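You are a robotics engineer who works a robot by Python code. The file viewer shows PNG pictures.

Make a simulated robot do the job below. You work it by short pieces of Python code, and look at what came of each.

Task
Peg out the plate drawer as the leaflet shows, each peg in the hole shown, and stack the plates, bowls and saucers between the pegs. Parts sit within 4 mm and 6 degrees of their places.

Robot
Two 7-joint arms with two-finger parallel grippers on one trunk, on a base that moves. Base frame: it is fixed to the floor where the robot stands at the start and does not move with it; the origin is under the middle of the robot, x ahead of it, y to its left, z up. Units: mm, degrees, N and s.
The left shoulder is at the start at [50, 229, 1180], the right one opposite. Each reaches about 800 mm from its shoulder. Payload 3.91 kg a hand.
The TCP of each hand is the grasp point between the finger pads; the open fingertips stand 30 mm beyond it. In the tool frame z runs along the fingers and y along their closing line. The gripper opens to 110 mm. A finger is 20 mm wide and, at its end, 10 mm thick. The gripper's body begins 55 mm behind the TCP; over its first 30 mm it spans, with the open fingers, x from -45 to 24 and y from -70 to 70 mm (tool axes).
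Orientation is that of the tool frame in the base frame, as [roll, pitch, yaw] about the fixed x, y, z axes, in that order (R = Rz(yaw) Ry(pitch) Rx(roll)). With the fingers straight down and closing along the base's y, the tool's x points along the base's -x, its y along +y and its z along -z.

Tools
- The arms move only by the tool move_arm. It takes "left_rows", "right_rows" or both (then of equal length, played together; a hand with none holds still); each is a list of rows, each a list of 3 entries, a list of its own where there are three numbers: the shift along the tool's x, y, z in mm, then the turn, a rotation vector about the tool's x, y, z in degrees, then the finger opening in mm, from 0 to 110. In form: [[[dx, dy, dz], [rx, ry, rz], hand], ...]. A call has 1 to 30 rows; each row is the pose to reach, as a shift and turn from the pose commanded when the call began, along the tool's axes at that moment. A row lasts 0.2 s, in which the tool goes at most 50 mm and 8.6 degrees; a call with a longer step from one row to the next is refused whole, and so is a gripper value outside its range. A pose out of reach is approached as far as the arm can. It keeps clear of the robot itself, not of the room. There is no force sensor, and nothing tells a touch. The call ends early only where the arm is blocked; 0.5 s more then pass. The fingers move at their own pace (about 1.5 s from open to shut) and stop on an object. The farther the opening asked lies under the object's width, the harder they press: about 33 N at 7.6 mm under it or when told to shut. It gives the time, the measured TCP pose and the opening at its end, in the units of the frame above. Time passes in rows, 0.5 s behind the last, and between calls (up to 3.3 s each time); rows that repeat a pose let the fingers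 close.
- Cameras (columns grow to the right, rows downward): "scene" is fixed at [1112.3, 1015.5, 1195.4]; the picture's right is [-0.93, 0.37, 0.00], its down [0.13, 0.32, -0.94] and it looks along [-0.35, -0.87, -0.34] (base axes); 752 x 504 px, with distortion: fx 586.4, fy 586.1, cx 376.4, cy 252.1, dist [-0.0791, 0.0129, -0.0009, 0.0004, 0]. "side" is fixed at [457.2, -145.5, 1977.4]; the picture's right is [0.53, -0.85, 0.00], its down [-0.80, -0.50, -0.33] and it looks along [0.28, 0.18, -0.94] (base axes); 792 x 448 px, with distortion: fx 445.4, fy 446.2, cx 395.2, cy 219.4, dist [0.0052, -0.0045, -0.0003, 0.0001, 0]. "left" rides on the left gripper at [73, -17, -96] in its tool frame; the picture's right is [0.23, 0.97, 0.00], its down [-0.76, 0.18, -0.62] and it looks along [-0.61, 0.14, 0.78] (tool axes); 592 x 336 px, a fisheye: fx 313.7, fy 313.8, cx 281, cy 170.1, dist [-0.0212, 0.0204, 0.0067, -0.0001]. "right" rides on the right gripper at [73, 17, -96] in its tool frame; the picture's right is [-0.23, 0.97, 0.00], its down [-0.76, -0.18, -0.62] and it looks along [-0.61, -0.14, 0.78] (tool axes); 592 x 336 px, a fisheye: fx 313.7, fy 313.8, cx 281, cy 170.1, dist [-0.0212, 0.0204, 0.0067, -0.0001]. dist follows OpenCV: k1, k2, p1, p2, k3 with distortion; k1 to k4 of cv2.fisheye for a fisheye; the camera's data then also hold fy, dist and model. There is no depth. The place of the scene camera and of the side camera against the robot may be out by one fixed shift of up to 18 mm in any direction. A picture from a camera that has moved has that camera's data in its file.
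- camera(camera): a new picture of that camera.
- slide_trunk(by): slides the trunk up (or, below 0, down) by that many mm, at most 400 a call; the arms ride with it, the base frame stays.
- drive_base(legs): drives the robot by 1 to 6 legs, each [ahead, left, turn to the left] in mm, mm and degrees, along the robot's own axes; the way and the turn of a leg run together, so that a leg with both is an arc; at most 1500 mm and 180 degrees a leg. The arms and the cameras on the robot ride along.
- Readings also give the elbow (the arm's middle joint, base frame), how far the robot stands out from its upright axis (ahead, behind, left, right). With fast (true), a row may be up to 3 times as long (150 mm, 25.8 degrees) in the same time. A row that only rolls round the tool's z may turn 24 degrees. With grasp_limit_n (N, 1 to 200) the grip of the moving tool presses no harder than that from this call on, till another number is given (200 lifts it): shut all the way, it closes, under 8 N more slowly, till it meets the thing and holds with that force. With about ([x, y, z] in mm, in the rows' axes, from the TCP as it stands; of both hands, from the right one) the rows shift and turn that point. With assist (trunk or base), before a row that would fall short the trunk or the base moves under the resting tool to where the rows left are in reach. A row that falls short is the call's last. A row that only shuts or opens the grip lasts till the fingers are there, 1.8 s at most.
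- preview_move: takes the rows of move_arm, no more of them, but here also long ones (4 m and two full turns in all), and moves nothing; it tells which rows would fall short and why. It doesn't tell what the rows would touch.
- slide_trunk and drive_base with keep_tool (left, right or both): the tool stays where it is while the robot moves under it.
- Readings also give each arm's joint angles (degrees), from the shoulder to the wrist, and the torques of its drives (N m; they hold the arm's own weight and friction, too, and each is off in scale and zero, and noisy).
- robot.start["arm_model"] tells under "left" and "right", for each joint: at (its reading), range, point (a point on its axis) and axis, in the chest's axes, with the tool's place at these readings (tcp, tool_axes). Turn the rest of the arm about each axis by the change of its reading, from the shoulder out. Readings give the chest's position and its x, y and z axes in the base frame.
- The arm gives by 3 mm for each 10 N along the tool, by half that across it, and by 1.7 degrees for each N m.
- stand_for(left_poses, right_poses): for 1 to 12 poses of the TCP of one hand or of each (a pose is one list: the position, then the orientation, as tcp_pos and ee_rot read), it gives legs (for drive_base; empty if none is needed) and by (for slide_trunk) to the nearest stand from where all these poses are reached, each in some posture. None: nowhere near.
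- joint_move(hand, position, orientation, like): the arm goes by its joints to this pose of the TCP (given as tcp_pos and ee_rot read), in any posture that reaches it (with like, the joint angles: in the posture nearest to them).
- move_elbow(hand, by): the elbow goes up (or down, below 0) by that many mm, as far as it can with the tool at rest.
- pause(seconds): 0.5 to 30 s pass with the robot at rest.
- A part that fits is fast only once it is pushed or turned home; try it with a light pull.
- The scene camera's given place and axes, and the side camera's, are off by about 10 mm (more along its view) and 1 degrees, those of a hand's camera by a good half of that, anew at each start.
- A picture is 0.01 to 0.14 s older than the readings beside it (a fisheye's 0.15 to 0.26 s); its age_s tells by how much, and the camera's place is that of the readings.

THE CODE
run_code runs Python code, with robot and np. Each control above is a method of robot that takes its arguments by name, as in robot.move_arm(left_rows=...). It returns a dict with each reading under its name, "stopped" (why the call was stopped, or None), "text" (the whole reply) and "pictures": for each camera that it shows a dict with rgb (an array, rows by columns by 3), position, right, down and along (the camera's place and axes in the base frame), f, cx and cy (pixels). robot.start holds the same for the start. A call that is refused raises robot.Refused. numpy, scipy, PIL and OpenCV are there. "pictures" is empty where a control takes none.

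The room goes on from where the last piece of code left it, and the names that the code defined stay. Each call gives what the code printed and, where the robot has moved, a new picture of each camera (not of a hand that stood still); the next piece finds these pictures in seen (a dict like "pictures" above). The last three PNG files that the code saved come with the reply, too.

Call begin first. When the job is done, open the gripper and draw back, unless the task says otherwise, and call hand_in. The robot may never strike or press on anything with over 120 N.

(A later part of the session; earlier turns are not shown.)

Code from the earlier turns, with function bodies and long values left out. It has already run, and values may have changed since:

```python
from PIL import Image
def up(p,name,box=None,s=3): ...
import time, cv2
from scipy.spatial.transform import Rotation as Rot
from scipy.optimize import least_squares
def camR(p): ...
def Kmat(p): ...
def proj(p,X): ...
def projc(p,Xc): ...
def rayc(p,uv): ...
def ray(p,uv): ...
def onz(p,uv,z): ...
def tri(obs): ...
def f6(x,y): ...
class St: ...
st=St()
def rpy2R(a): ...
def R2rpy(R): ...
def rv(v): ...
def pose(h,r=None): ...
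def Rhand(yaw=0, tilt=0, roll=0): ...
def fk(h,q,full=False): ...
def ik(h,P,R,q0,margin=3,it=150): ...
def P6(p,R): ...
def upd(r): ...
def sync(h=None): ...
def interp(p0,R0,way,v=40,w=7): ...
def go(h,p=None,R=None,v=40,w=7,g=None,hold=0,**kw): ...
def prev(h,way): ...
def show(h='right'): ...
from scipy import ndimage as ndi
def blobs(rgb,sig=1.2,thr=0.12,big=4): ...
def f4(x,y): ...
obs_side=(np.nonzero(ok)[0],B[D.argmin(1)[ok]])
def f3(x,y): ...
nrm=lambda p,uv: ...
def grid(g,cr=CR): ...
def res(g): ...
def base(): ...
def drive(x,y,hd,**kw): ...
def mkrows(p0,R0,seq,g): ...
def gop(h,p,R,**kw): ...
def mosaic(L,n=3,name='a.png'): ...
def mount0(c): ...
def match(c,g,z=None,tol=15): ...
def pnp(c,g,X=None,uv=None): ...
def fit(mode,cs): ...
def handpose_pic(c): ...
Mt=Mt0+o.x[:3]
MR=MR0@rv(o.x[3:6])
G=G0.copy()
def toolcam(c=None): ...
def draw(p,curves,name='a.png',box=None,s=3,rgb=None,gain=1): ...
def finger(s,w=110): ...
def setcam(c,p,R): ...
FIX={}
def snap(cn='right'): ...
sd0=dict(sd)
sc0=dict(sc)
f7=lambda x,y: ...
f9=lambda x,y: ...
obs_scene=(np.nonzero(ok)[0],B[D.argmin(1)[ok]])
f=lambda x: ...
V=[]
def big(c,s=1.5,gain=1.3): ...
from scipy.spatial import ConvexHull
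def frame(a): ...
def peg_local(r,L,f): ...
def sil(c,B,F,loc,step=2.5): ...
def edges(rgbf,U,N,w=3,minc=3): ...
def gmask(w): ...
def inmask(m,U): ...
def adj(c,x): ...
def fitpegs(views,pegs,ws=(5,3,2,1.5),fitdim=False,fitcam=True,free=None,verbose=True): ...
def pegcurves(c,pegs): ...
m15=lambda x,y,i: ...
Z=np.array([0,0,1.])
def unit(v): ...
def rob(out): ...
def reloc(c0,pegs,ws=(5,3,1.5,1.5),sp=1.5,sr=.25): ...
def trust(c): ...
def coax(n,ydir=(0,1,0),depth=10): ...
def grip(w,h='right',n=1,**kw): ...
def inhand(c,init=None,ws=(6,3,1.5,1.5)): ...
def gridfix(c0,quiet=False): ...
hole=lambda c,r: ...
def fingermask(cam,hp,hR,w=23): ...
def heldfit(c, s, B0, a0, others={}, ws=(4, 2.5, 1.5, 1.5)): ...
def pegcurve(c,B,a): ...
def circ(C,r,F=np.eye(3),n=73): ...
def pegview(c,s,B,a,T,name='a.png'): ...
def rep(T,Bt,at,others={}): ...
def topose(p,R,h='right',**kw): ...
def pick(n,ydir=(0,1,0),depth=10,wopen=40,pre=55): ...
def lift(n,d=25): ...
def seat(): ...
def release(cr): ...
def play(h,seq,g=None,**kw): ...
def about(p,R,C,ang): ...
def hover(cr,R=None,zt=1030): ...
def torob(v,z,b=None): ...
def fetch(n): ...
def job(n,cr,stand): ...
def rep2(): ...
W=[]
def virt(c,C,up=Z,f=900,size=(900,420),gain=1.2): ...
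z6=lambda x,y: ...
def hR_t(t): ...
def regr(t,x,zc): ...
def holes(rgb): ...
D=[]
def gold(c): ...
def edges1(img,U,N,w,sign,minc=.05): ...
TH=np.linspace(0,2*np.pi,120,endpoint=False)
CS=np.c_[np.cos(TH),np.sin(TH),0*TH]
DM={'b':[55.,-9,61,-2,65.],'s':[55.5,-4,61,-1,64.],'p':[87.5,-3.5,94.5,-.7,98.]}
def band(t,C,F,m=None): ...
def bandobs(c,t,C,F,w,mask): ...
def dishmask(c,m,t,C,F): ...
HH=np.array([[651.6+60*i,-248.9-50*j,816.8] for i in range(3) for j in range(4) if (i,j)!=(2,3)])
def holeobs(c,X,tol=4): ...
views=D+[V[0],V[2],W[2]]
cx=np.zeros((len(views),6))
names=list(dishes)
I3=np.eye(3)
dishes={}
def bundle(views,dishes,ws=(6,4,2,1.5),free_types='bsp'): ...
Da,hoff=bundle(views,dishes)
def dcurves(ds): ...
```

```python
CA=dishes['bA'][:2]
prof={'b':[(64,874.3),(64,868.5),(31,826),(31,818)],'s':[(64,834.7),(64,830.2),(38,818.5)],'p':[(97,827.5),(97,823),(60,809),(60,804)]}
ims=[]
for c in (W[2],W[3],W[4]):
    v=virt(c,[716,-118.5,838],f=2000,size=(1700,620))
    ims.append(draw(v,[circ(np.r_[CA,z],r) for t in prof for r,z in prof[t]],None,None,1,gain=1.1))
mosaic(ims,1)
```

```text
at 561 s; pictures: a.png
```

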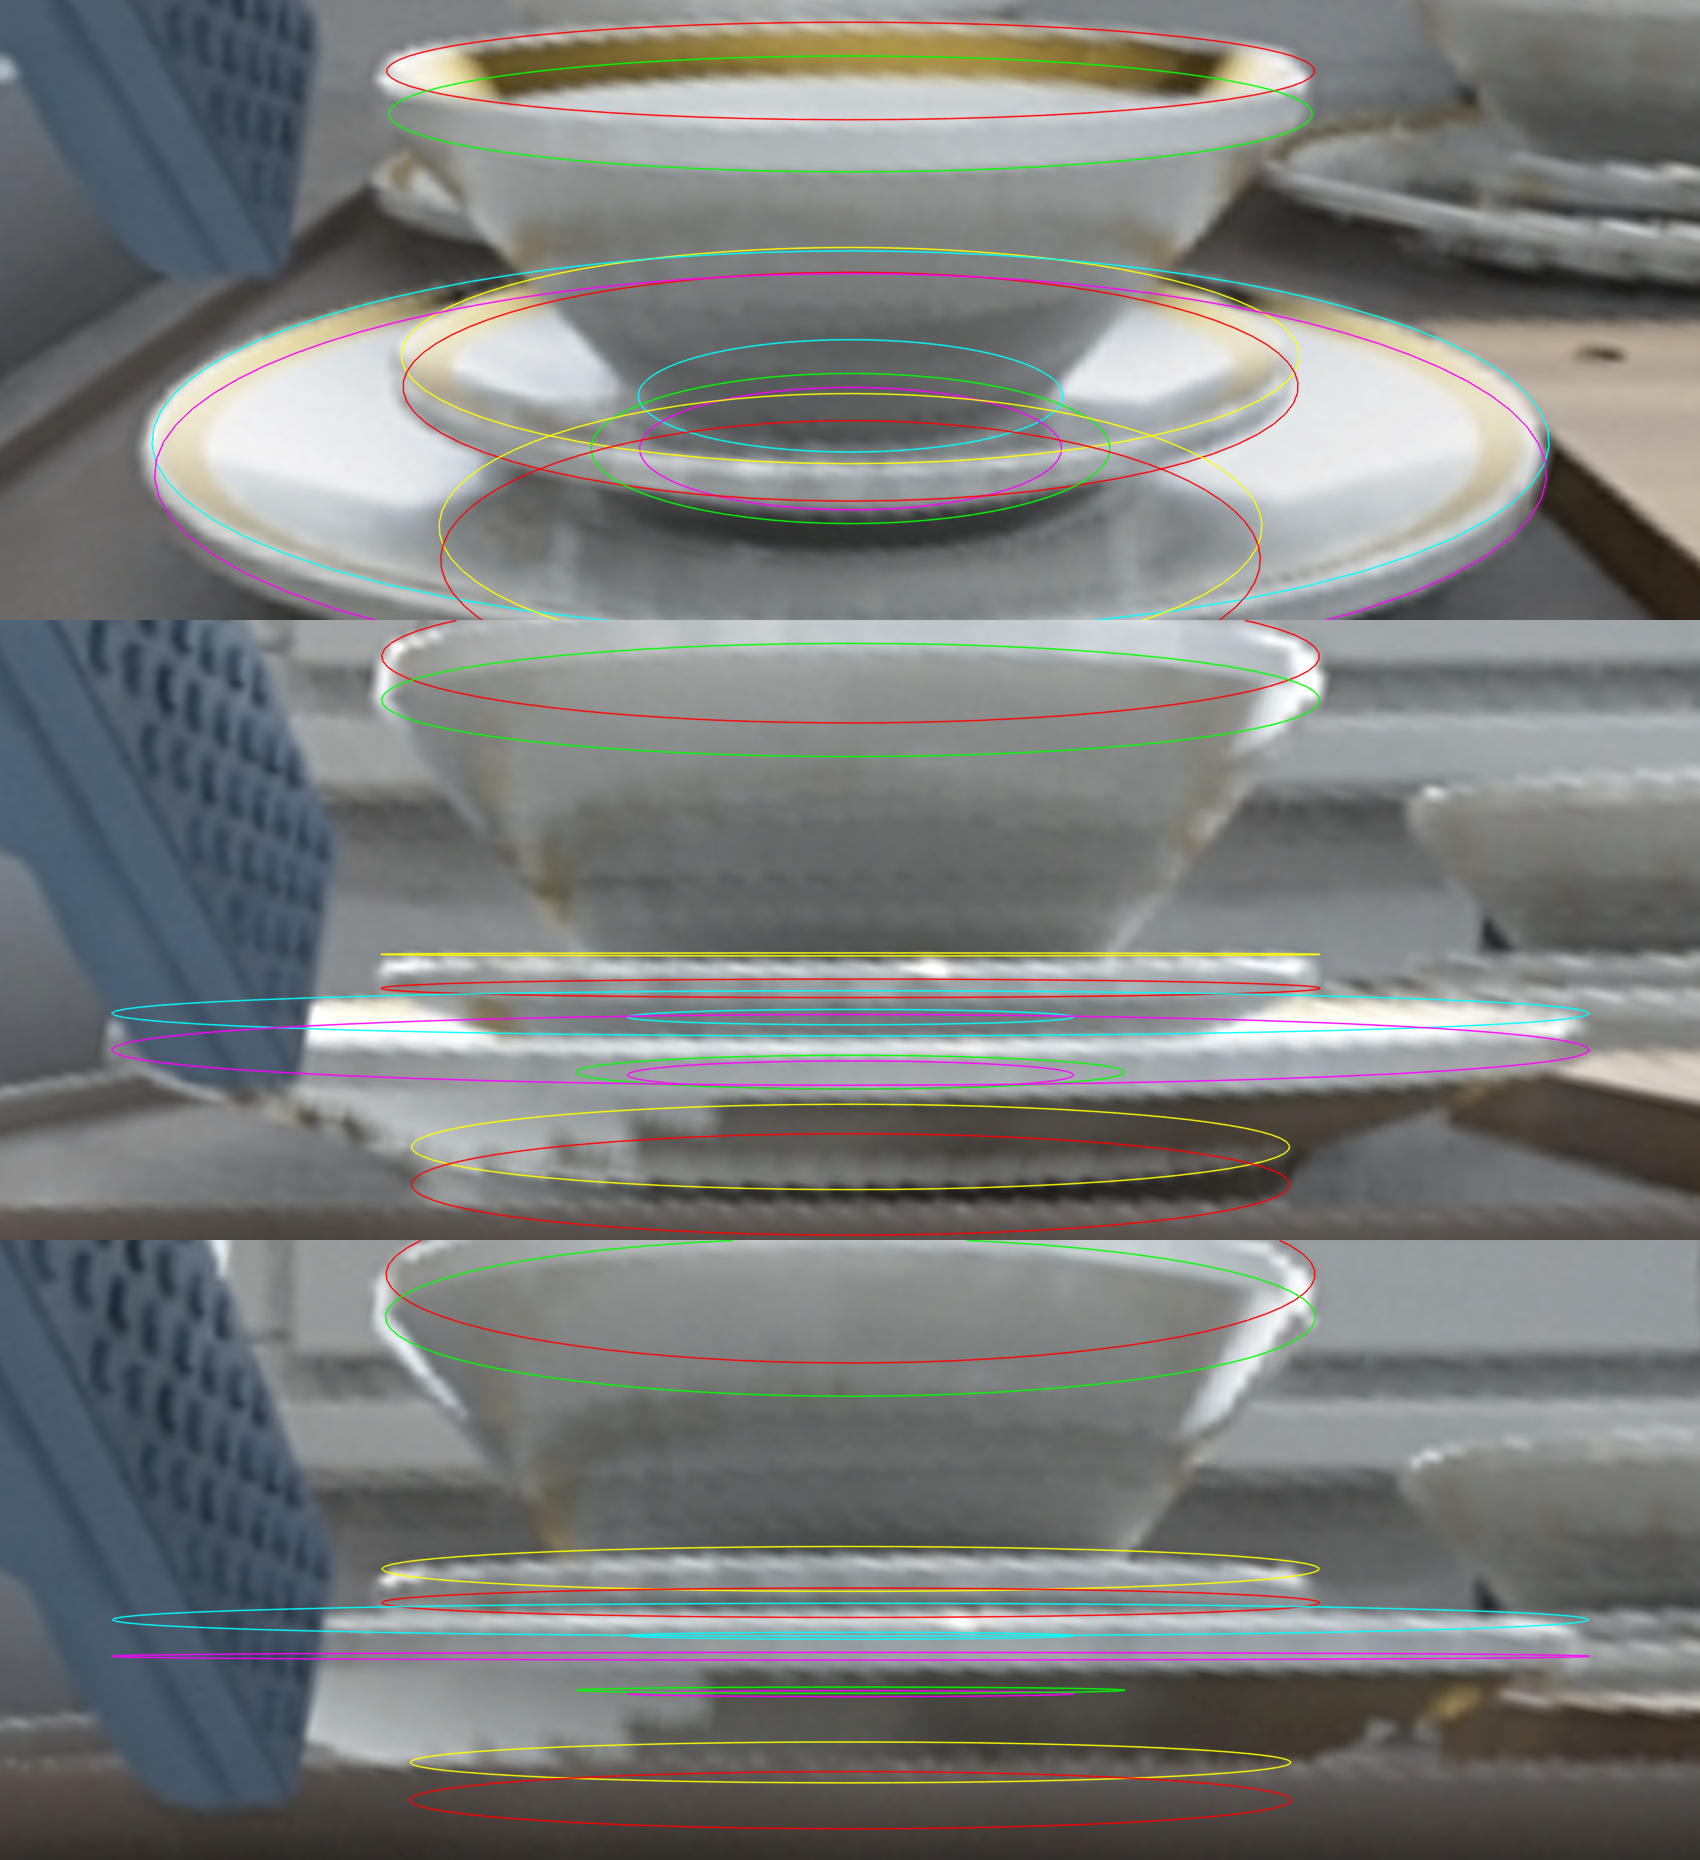

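```python
HH=HH+hoff
# re-reference the bands to the rim top
for t,dz in (('b',-1.0),('s',0.6),('p',2.0)):
    DM[t][1]-=dz;DM[t][3]-=dz
    for k in 'ABC': dishes[t+k][2]+=dz
DM['b'][4]=64.3;DM['s'][4]=63.8;DM['p'][4]=97.
print(DM,dishes)
def dishloc(c0,ds,ws=(5,3,1.5),sp=1.5,sr=.25,quiet=False):
    # camera pose from known dishes + holes
    gold(c0);c0['h']=holes(c0['rgb']);cx=np.zeros(6);h=c0.get('hand','right')
    for w in ws:
        c=adj(c0,cx);m=gmask(c['g']) if h=='right' else gmaskL(c['g']);XX=[];EE=[];NN=[]
        for n in sorted(ds,key=lambda n:-ds[n][2]):
            bd=band(n[0],ds[n],I3)
            for j,idx,E,N in bandobs(c,n[0],ds[n],I3,w,m): XX.append(bd[j][idx]);EE.append(E);NN.append(N)
            dishmask(c,m,n[0],ds[n],I3)
        i1,u1=holeobs(c,grid(G),6);i2,u2=holeobs(c,HH,6);XH=np.r_[grid(G)[i1],HH[i2]];UH=np.r_[u1,u2]
        X,E,N=(np.concatenate(a) for a in(XX,EE,NN)) if XX else (np.zeros((0,3)),np.zeros((0,2)),np.zeros((0,2)))
        def f(x):
            cc=adj(c0,x);return np.r_[rob(((proj(cc,X)-E)*N).sum(1)/(.25*w)) if len(X) else [],rob((proj(cc,XH)-UH).ravel()/(.12*w)) if len(XH) else [],x[:3]/sp*2,x[3:]/sr*2]
        o=least_squares(f,cx,max_nfev=12);cx=o.x
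    c=adj(c0,cx);mt,mr=(Mt,MR) if h=='right' else (MtL,MRL);c['hR']=camR(c).T@mr.T;c['hp']=c['position']-c['hR']@mt
    if not quiet: print('loc',h,'n',len(X),len(XH),'rms',round(o.fun.std(),2),'d',cx,'hand-cmd',c['hp']-st.cmd[h][0],Rot.from_matrix(c['hR']@st.cmd[h][1].T).as_rotvec(degrees=True))
    return c
def dishfit(t,C,n,views,ws=(6,3,1.5,1.5),sp=5,sr=5,masks=None):
    C=np.array(C,float);F=frame(n)
    for w in ws:
        obs=[]
        for vi,c in enumerate(views):
            m=masks[vi] if masks else (np.zeros(c['rgb'].shape[:2],np.uint8) if 'g' not in c else gmask(c['g']) if c.get('hand','right')=='right' else gmaskL(c['g']))
            obs+=[(c,)+ob for ob in bandobs(c,t,C,F,w if 'g' in c else min(w,3),m)]
        def f(x):
            bd=band(t,C+x[:3],F@rv([x[3],x[4],0]))
            return np.r_[rob(np.concatenate([((proj(c,bd[j][idx])-E)*N).sum(1)/(.25*w) for c,j,idx,E,N in obs])),x[:3]/sp,x[3:]/sr]
        o=least_squares(f,np.zeros(5),max_nfev=15);C=C+o.x[:3];F=frame((F@rv([o.x[3],o.x[4],0]))[:,2])
    return C,F[:,2],(len(o.fun)-5,round(o.fun.std(),2))
def bowlgrasp(C,az=45,L=10):
    R=Rhand(az,38,90);u=-np.array([np.cos(np.radians(az)),np.sin(np.radians(az)),0])
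    return C+u*62.4-Z*4.3+R[:,2]*(L-30),R
def bcurves(t,C,n): F=frame(n);return [*band(t,C,F),circ(C,DM[t][4],F)]
pg,Rg=bowlgrasp(dishes['bA']);print(pg)
topose([760,-150,1050],Rhand(-70,0))
drive(110,-60,30)
topose(pg-Rg[:,2]*60+Z*60,Rg,g=26,w=5);gop('right',pg-Rg[:,2]*30,Rg,v=15,hold=3);show()
c=dishloc(snap(),dishes);trust(c);draw(c,bcurves('b',dishes['bA'],Z),'a.png',None,2.5);
```

```text
{'b': [np.float64(56.25576914219511), np.float64(-8.352785383666616), np.float64(61.551486802281566), np.float64(-1.53516706877745), 64.3], 's': [np.float64(56.27511424576585), np.float64(-2.9739505587629034), np.float64(61.72478755003754), np.float64(-0.5325214431781905), 63.8], 'p': [np.float64(89.3612430406437), np.float64(-2.4410649506446886), np.float64(94.35811704021982), np.float64(-0.5871579166219567), 97.0]} {'bA': array([ 716.05, -118.51,  874.5 ]), 'sA': array([ 716.07, -118.53,  834.6 ]), 'pA': array([ 716.06, -118.46,  827.5 ]), 'bB': array([929.74, -99.23, 874.5 ]), 'sB': array([929.9, -99.2, 834.6]), 'pB': array([929.77, -99.22, 827.5 ]), 'bC': array([ 930.34, -319.1 ,  874.5 ]), 'sC': array([ 930.49, -319.13,  834.6 ]), 'pC': array([ 930.36, -319.07,  827.5 ])}
[ 663.22 -171.34  885.96]
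base [111.6 -65.3  29.3] [110.5, -64.9, 1198.8] [456.0, 295.0, 566.0, 594.0]
right [ 650.5 -185.   907.5] [142.4, 0.0, 135.0] g 26.2 err [ 0.34 -0.6  -2.1 ] [-0.28  0.28 -0.  ] q [56.0, 89.7, -85.3, 121.1, -129.3, 31.3, -54.7] elb [434.9, -501.2, 1187.0]
loc right n 581 3 rms 0.57 d [ 0.25 -0.28 -0.42  0.07 -0.17 -0.11] hand-cmd [ 2.32 -1.32 -2.77] [-0.27  0.06 -0.13]
at 571 s; pictures: scene, right, left, side, a.png
```

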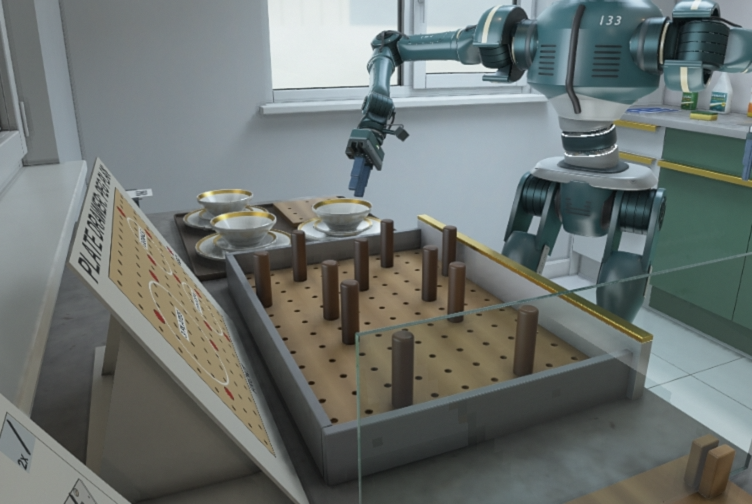

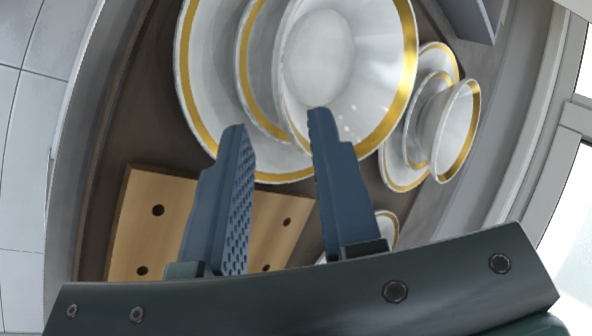

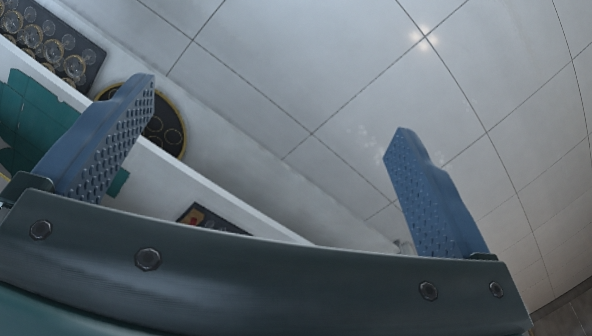

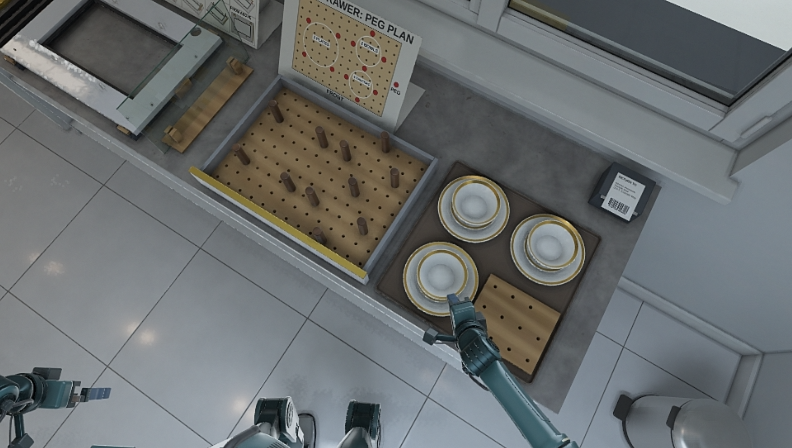

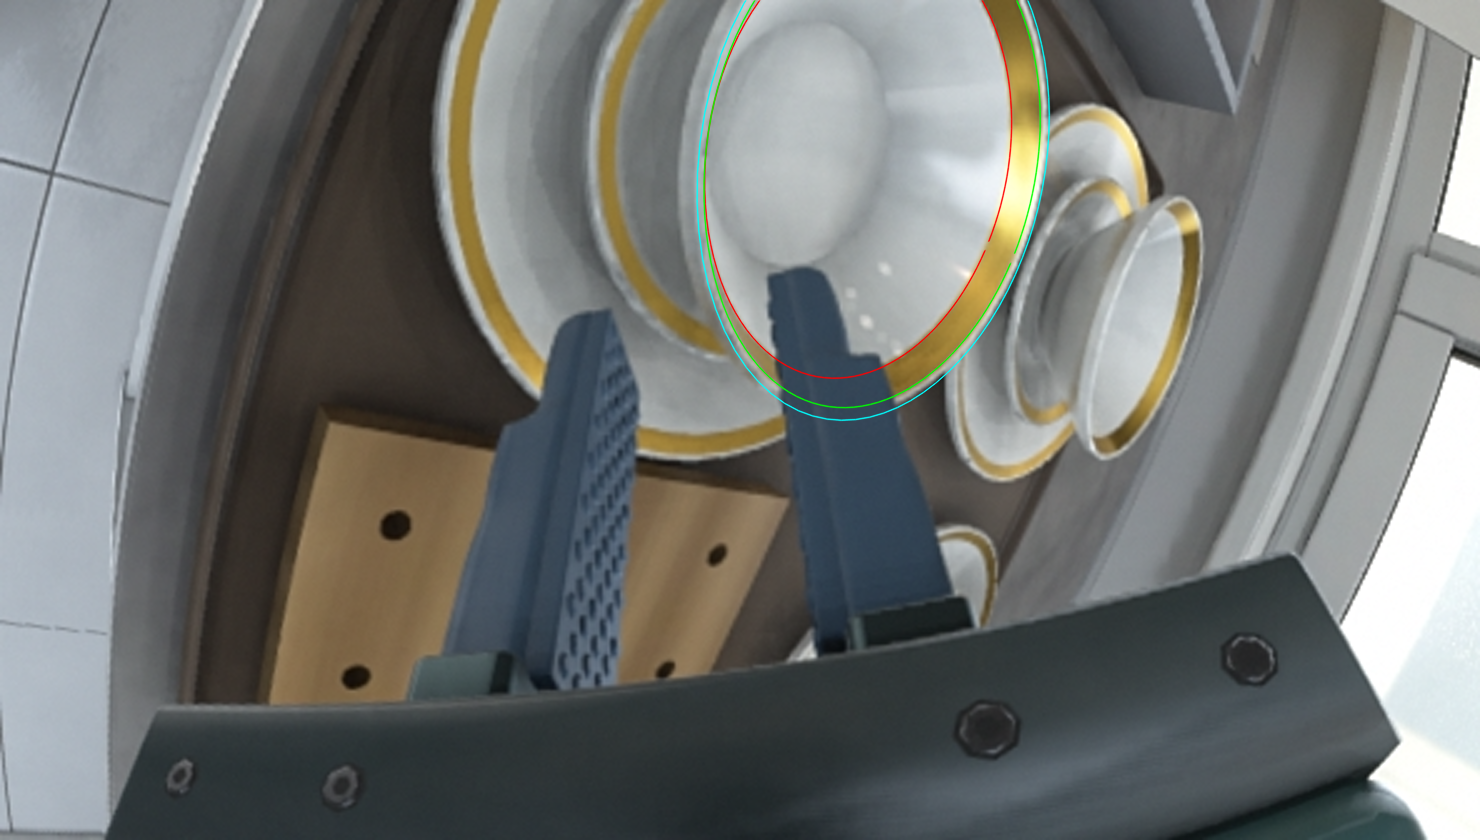

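```python
def servo(pg,Rg,ds,tol=.7,n=3,v=5):
    for k in range(n):
        go('right',pg,Rg,v=v,hold=2);c=dishloc(snap(),ds,quiet=True);off=Rg.T@(c['hp']-pg);trust(c);print('off',off)
        if np.abs(off).max()<tol: break
    return c
def heldbowl(c,views=None,ws=(6,3,1.5,1.5)):
    C,n,info=dishfit('b',c['hp']+c['hR']@st.Ct,c['hR']@st.nt,[c]+(views or []),ws)
    st.Ct,st.nt=c['hR'].T@(C-c['hp']),c['hR'].T@n
    print('bowl',C,'tilt',np.degrees(n[:2]),'tool',st.Ct,'ang',np.degrees(np.arctan2(st.nt[1],-st.nt[2])),info);return C,n
go('right',pg-Rg[:,2]*8,Rg,v=8)
c=servo(pg,Rg,dishes,1.)
C0=dishes.pop('bA');st.Ct,st.nt=c['hR'].T@(C0-c['hp']),c['hR'].T@Z;print(st.Ct)
grip(12);grip(0);show();c=dishloc(snap(),dishes);C,n=heldbowl(c)
p,R=st.cmd['right'];go('right',p+Z*7,R,v=2,hold=3);show();c=dishloc(snap(),dishes);C,n=heldbowl(c)
draw(c,bcurves('b',C,n),'a.png',(120,0,480,260),3);
```

```text
off [ 0.6   0.51 -1.41]
off [0.11 0.18 0.97]
[-0.59 51.45 54.23]
right [ 661.8 -169.6  886.3] [141.7, -0.1, 135.5] g 4.8 err [-1.87  1.14  0.99] [ 0.09 -0.06  0.14] q [54.6, 84.7, -85.8, 116.7, -132.9, 29.7, -52.4] elb [450.2, -487.1, 1172.2]
loc right n 436 1 rms 0.6 d [ 0.11 -0.06 -0.1   0.01 -0.01 -0.12] hand-cmd [-0.14  0.1   0.16] [ 0.07 -0.03  0.01]
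bowl [ 707.11 -119.03  876.72] tilt [-2.17  0.41] tool [ 5.22 47.44 48.59] ang 37.042435248271204 (100, np.float64(0.53))
right [ 661.7 -169.6  891.9] [142.4, -0.2, 135.3] g 4.7 err [-1.97  1.14 -0.41] [-0.34  0.51 -0.06] q [55.3, 85.2, -85.3, 117.3, -130.5, 31.2, -54.1] elb [450.2, -492.7, 1174.3]
loc right n 453 1 rms 0.58 d [ 0.16 -0.54  0.15  0.01 -0.1  -0.04] hand-cmd [-0.3  -0.14 -0.7 ] [-0.34  0.4  -0.07]
bowl [ 707.5  -119.18  880.92] tilt [-0.57  1.62] tool [ 4.98 47.12 49.91] ang 38.431029108102415 (98, np.float64(0.5))
at 576 s; pictures: scene, right, side, a.png
```

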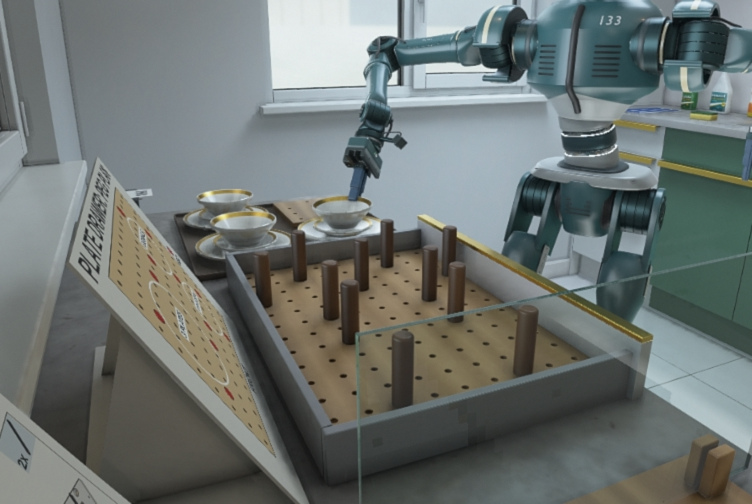

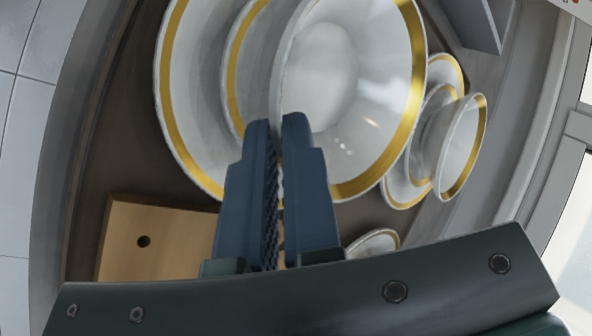

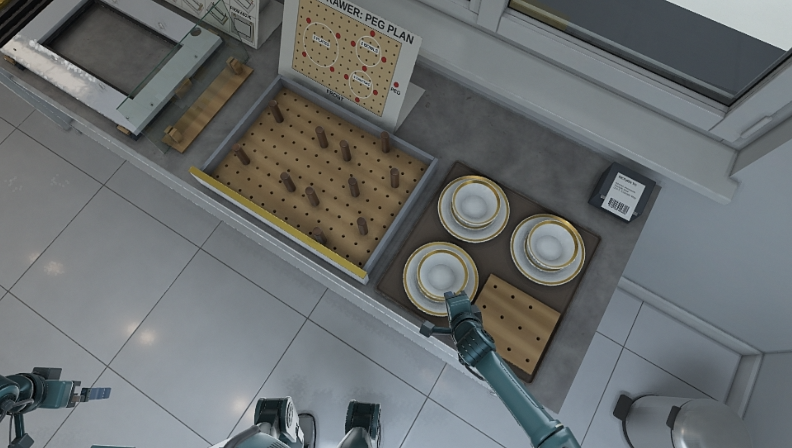

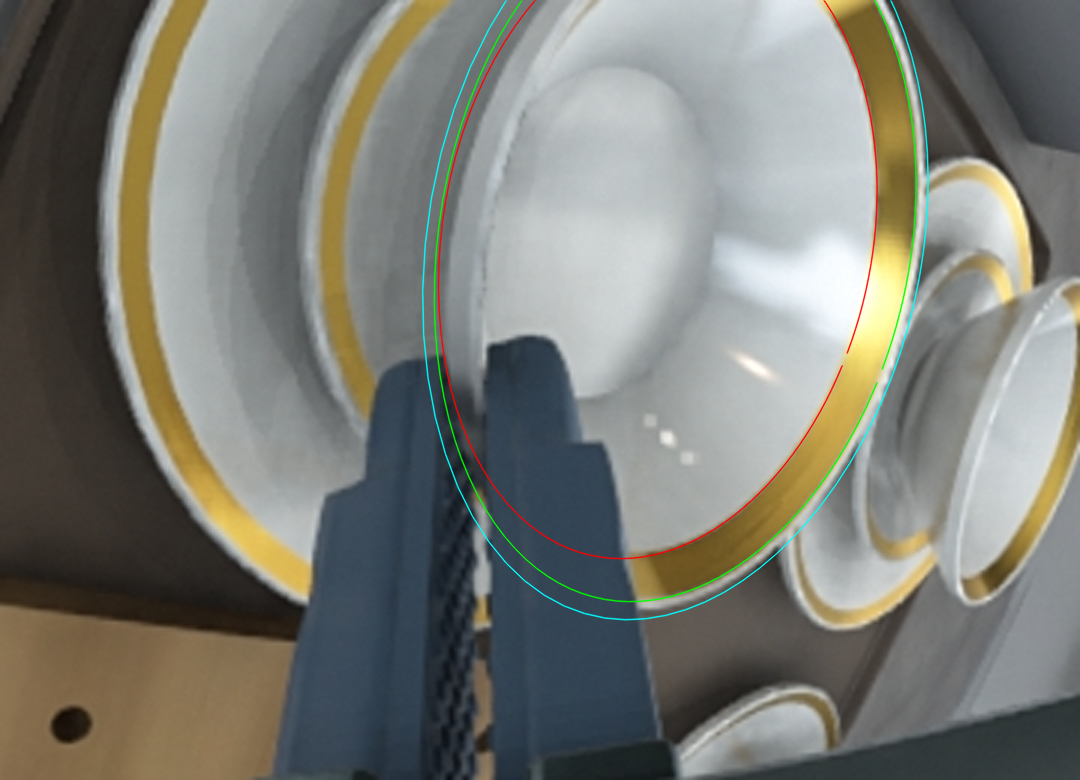

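```python
all9=dict(dishes);all9['bA']=C0
for nm,c0,ob in(('side',sd0,obs_side),('scene',sc0,obs_scene)):
    c0.pop('gold',None);gold(c0);cx=np.zeros(6)
    for w in(2,1.5,1.5):
        c=adj(c0,cx);m=np.zeros(c['rgb'].shape[:2],np.uint8);XX=[];EE=[];NN=[]
        for n in sorted(all9,key=lambda n:-all9[n][2]):
            bd=band(n[0],all9[n],I3)
            for j,idx,E,N in bandobs(c,n[0],all9[n],I3,w,m): XX.append(bd[j][idx]);EE.append(E);NN.append(N)
            dishmask(c,m,n[0],all9[n],I3)
        X,E,N=map(np.concatenate,(XX,EE,NN))
        f=lambda x:np.r_[rob(((proj(adj(c0,x),X)-E)*N).sum(1)/.4),rob((proj(adj(c0,x),grid(G)[ob[0]])-ob[1]).ravel()/.15)]
        o=least_squares(f,cx);cx=o.x
    c=adj(c0,cx);print(nm,len(X),cx,o.fun[:len(X)].std(),o.fun[len(X):].std())
    FIX[nm]=(c['position'],camR(c).T);setcam(c0,*FIX[nm])
def bandobs(c,t,C,F,w,mask):
    X1,X2=band(t,C,F)
    if unit(C-c['position'])@c['along']<.2: return []
    U1,U2=proj(c,X1),proj(c,X2);out=[]
    m=DM[t];nl=(Z*(m[2]-m[0])-CS*(m[3]-m[1]))@F.T;nl/=np.linalg.norm(nl,axis=1)[:,None]
    v=c['position']-X2;face=(nl*v).sum(1)/np.linalg.norm(v,axis=1)>.12
    for j,(U,sg) in enumerate(((U1,1),(U2,-1))):
        T=np.roll(U,-1,0)-np.roll(U,1,0);T/=np.linalg.norm(T,axis=1)[:,None];N=np.c_[T[:,1],-T[:,0]]
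        wd=((U2-U1)*N).sum(1);N=N*np.sign(wd)[:,None]
        E,ok=edges1(gold(c),U,N,w,sg);ok&=face&(np.abs(wd)>1.2)&~inmask(mask,U)
        if ok.sum()>3: out.append((j,np.nonzero(ok)[0],E[ok],N[ok]))
    return out
c=dishloc(snap(),dishes);s=snap('scene');d=snap('side')
st.Ct=np.array([-.59,51.45,54.23]);st.nt=Rg.T@Z
C,n=heldbowl(c,[s,d])
def crop(c,C,curves,w=60,h=50,s=5,gain=1.1):
    u=proj(c,C)[0].astype(int);H_,W_=c['rgb'].shape[:2];x0=int(np.clip(u[0]-w,0,W_-2*w));y0=int(np.clip(u[1]-h,0,H_-2*h))
    return draw(c,curves,None,(x0,y0,x0+2*w,y0+2*h),s,gain=gain)
def view3(c,s,d,t,C,n,name='a.png'):
    cv=bcurves(t,C,n);im=np.hstack([crop(c,C,cv,150,125,2),crop(s,C,cv),crop(d,C,cv)])
    if name: Image.fromarray(im).save(name)
    return im
view3(c,s,d,'b',C,n);
```

```text
side 660 [-1.83 -2.13 -1.15  0.11 -0.07 -0.03] 0.5211823727047724 0.5097142983065677
scene 581 [-0.16  0.39 -1.2  -0.1  -0.01 -0.  ] 0.6438613359252761 0.7441671586224208
loc right n 465 1 rms 0.58 d [ 0.16 -0.53  0.16  0.01 -0.1  -0.04] hand-cmd [-0.3  -0.14 -0.68] [-0.34  0.4  -0.07]
bowl [ 716.57 -118.71  878.64] tilt [1.82 1.15] tool [-1.14 51.03 55.81] ang 39.77976173143205 (416, np.float64(0.64))
at 576 s; pictures: a.png
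```

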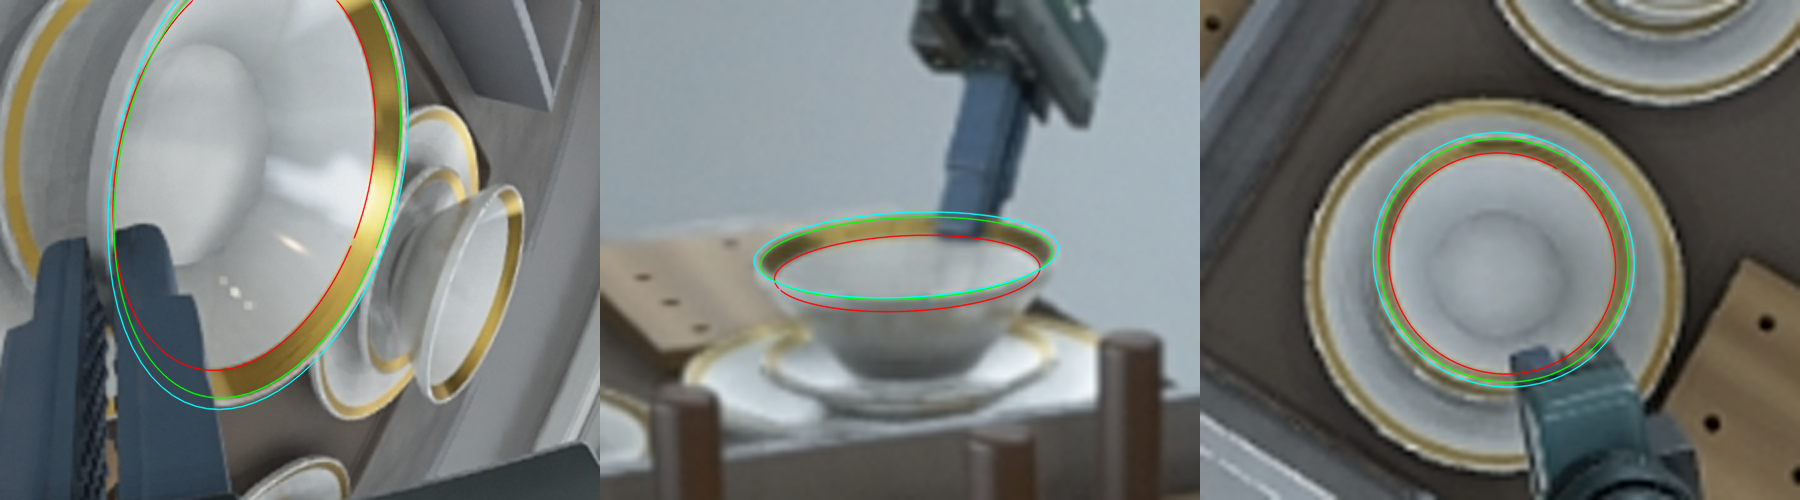

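```python
def level(Ctar,R):
    n=R@st.nt;ax=np.cross(n,Z);Rn=Rot.from_rotvec(ax/max(np.linalg.norm(ax),1e-9)*np.arccos(np.clip(n@Z,-1,1))).as_matrix()@R
    return Ctar-Rn@st.Ct,Rn
p,R=st.cmd['right'];go('right',p+Z*25,R,v=6);go('right',p+Z*120,R,v=15,hold=2);show()
c=snap();C,n=heldbowl(c,[snap('scene'),snap('side')])
drive(240,245,30);show()
TB=hole(9,6);print(TB)
p,R=level(np.r_[TB[:2],990],Rg);topose(p,R,v=20,hold=3);show()
c=dishloc(snap(),{});s=snap('scene');d=snap('side');C,n=heldbowl(c,[s,d]);trust(c)
view3(c,s,d,'b',C,n);
```

```text
right [ 664.1 -169.9 1014.2] [142.4, -0.2, 135.3] g 4.7 err [0.43 0.84 1.89] [-0.34  0.51 -0.06] q [65.0, 92.1, -72.7, 124.8, -107.4, 47.5, -67.1] elb [427.3, -505.2, 1201.1]
bowl [ 717.08 -118.3  1000.14] tilt [1.85 0.97] tool [-0.81 50.23 54.95] ang 39.59809957549646 (424, np.float64(0.59))
base [237.7 245.9  29.4] [240.2, 247.8, 1198.8] [461.0, 295.0, 566.0, 601.0]
right [ 793.1  142.9 1013.5] [142.4, -0.2, 135.5] g 4.7 err [0. 0. 0.] [0. 0. 0.] q [64.9, 92.2, -72.7, 124.8, -107.4, 47.4, -67.1] elb [553.9, -194.8, 1200.5]
[879.36 201.07 819.91]
right [ 824.3  148.6 1000.2] [140.5, 0.4, 135.1] g 4.7 err [-2.3  -0.97 -0.11] [-0.04  0.1   0.11] q [63.5, 88.0, -73.1, 118.4, -109.3, 44.3, -68.7] elb [574.4, -182.6, 1187.8]
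loc right n 0 18 rms 0.54 d [ 1.23  0.85 -0.12  0.06 -0.11 -0.03] hand-cmd [ 1.06 -1.12 -0.71] [-0.01 -0.02  0.04]
bowl [880.25 200.01 989.43] tilt [0.17 0.35] tool [-0.7  50.24 54.79] ang 39.98109001061015 (385, np.float64(0.7))
at 584 s; pictures: scene, right, left, side, a.png
```

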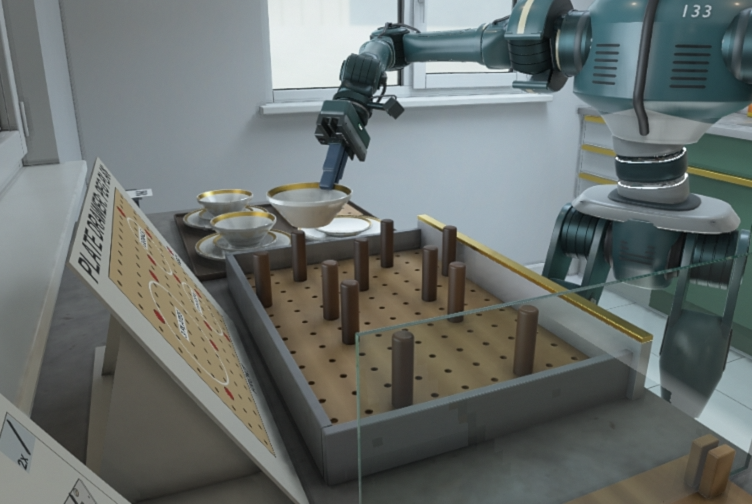

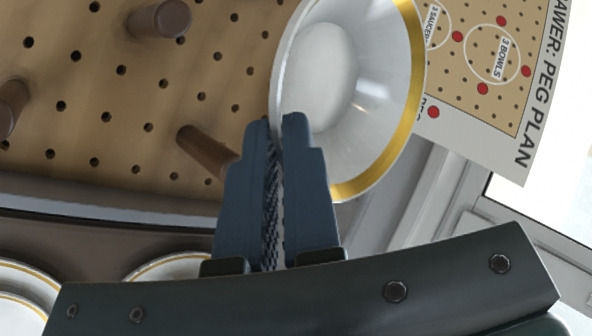

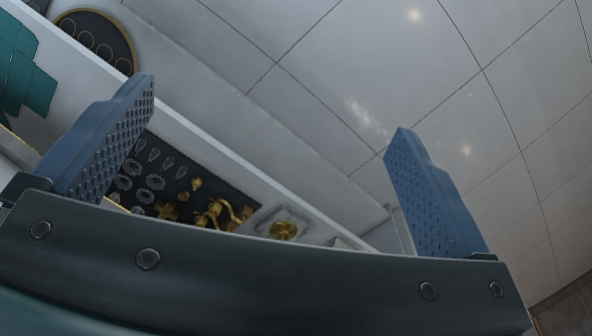

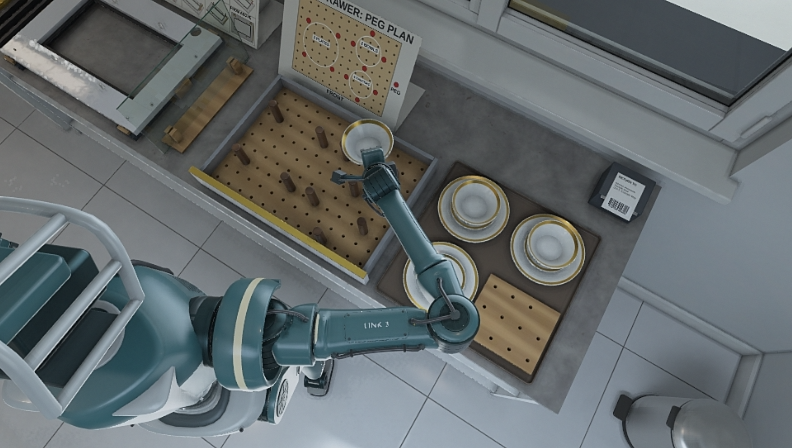

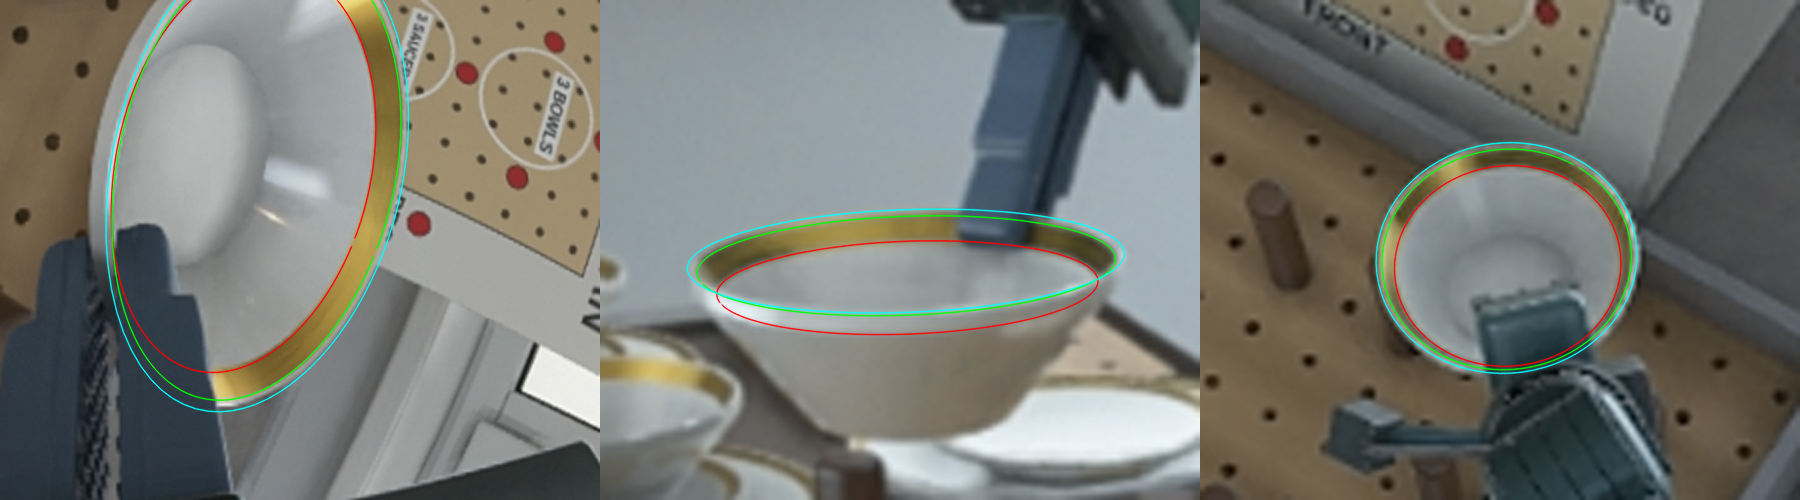

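```python
def bowlto(Ctar,tol=.8,n=3,v=8,lev=True):
    for k in range(n):
        p,R=st.cmd['right']
        if lev and k==0: p,R=level(Ctar,R)
        else: p=Ctar-R@st.Ct if k==0 else p+(Ctar-C)*.8
        go('right',p,R,v=v,hold=2)
        c=dishloc(snap(),{},quiet=True);s=snap('scene');d=snap('side');C,nn=heldbowl(c,[s,d],ws=(3,1.5,1.5));lag=c['hp']-st.cmd['right'][0];trust(c)
        if np.hypot(*(C-Ctar)[:2])<tol: break
    print('   err',C-Ctar,'holes',len(holeobs(c,grid(G))[0]));return c,s,d,C,nn
c,s,d,C,n=bowlto(np.r_[TB[:2],918]);i1=view3(c,s,d,'b',C,n,None)
i0=crop(s,C-Z*25,[circ(C-Z*h,31) for h in (50,55,60)],60,50,5)
c,s,d,C,n=bowlto(np.r_[TB[:2],886],lev=False,v=5);i2=view3(c,s,d,'b',C,n,None)
mosaic([i1,i2],1);Image.fromarray(i0).save('b.png')
```

```text
bowl [878.06 201.76 917.07] tilt [-0.36 -0.19] tool [-0.99 49.89 55.33] ang 39.39831320990554 (384, np.float64(0.67))
bowl [879.68 200.99 918.3 ] tilt [-0.22 -0.21] tool [-1.05 50.   55.38] ang 39.49442878567778 (386, np.float64(0.67))
   err [ 0.31 -0.09  0.3 ] holes 13
bowl [880.01 201.33 886.21] tilt [-0.28 -0.04] tool [-0.83 50.2  55.61] ang 39.6653098941442 (382, np.float64(0.71))
   err [0.64 0.26 0.21] holes 9
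at 589 s; pictures: scene, right, side, a.png, b.png
```

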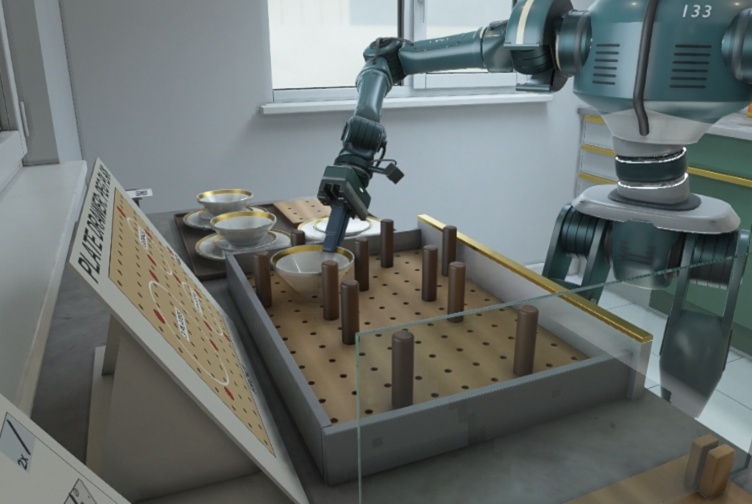

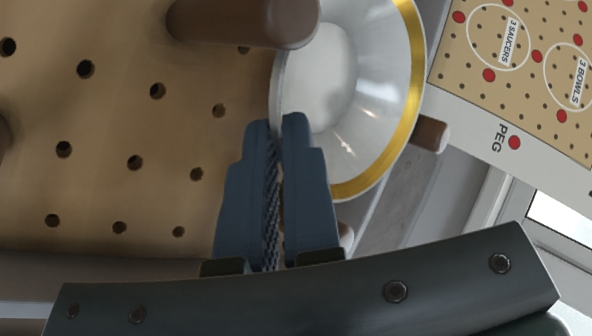

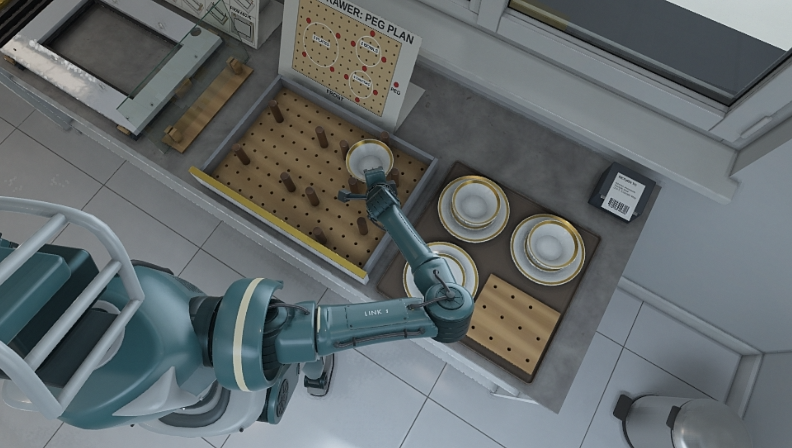

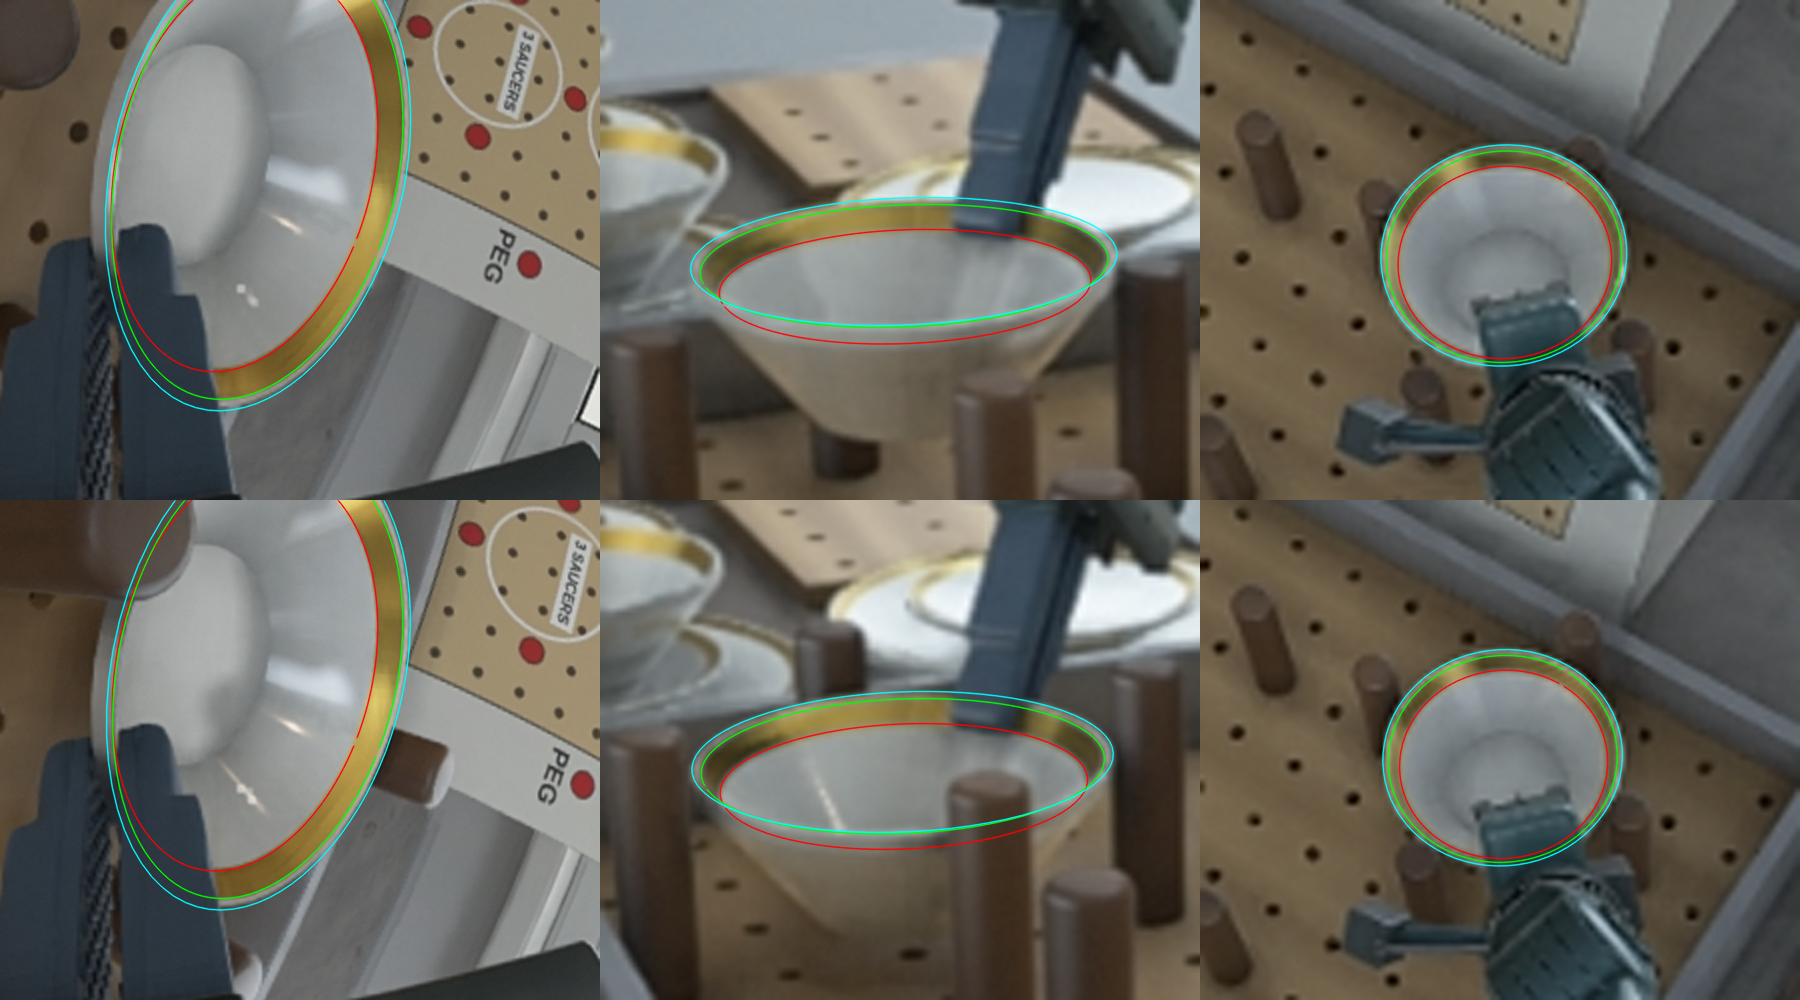

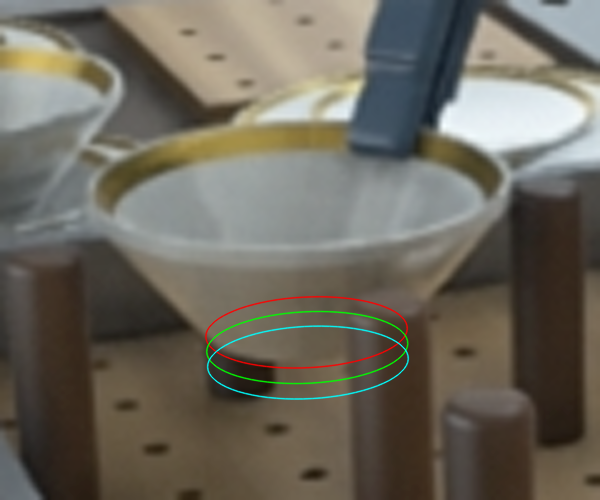

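```python
p0,R=st.cmd['right'];p0=p0+np.r_[(TB-C)[:2],0];z0=C[2]
for zt in (878,876,874,872,870,868):
    go('right',p0+Z*(zt-z0),R,v=2,hold=2)
    c=dishloc(snap(),{},quiet=True);s=snap('scene');d=snap('side');C,n=heldbowl(c,[s,d],ws=(3,1.5,1.5));print('  cmd',zt,'lag',round(C[2]-zt,2),st.r['right_joint torques'])
    if C[2]-zt>2: break
view3(c,s,d,'b',C,n);
```

```text
bowl [879.55 199.9  877.54] tilt [-0.31 -0.35] tool [-1.2  49.91 55.53] ang 39.38542022885244 (396, np.float64(0.73))
  cmd 878 lag -0.46 [11.55, 6.2, 5.31, 2.14, -0.17, -1.26, 0.04]
bowl [879.69 199.73 875.74] tilt [-0.2  -0.41] tool [-1.29 49.94 55.55] ang 39.450683759189225 (390, np.float64(0.73))
  cmd 876 lag -0.26 [11.31, 5.41, 5.29, 2.06, -0.19, -1.25, 0.03]
bowl [879.73 200.6  873.67] tilt [-0.29 -0.53] tool [-1.21 49.79 55.43] ang 39.31344206435268 (383, np.float64(0.72))
  cmd 874 lag -0.33 [11.24, 6.23, 5.17, 2.24, -0.17, -1.26, 0.0]
bowl [879.64 200.6  871.62] tilt [-0.42 -0.33] tool [-1.04 49.92 55.62] ang 39.37987892474284 (390, np.float64(0.74))
  cmd 872 lag -0.38 [11.41, 5.54, 5.28, 2.11, -0.16, -1.22, 0.01]
bowl [879.53 200.65 869.62] tilt [-0.55 -0.29] tool [-1.   49.91 55.65] ang 39.34330490549221 (388, np.float64(0.75))
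  cmd 870 lag -0.38 [11.5, 5.84, 5.25, 2.05, -0.15, -1.23, 0.02]
bowl [879.3  200.67 868.65] tilt [-0.58 -0.63] tool [-1.06 49.8  55.4 ] ang 39.27738529334925 (388, np.float64(0.75))
  cmd 868 lag 0.65 [9.73, 6.43, 4.48, 2.04, -0.2, -0.86, 0.11]
at 595 s; pictures: scene, right, side, a.png
```

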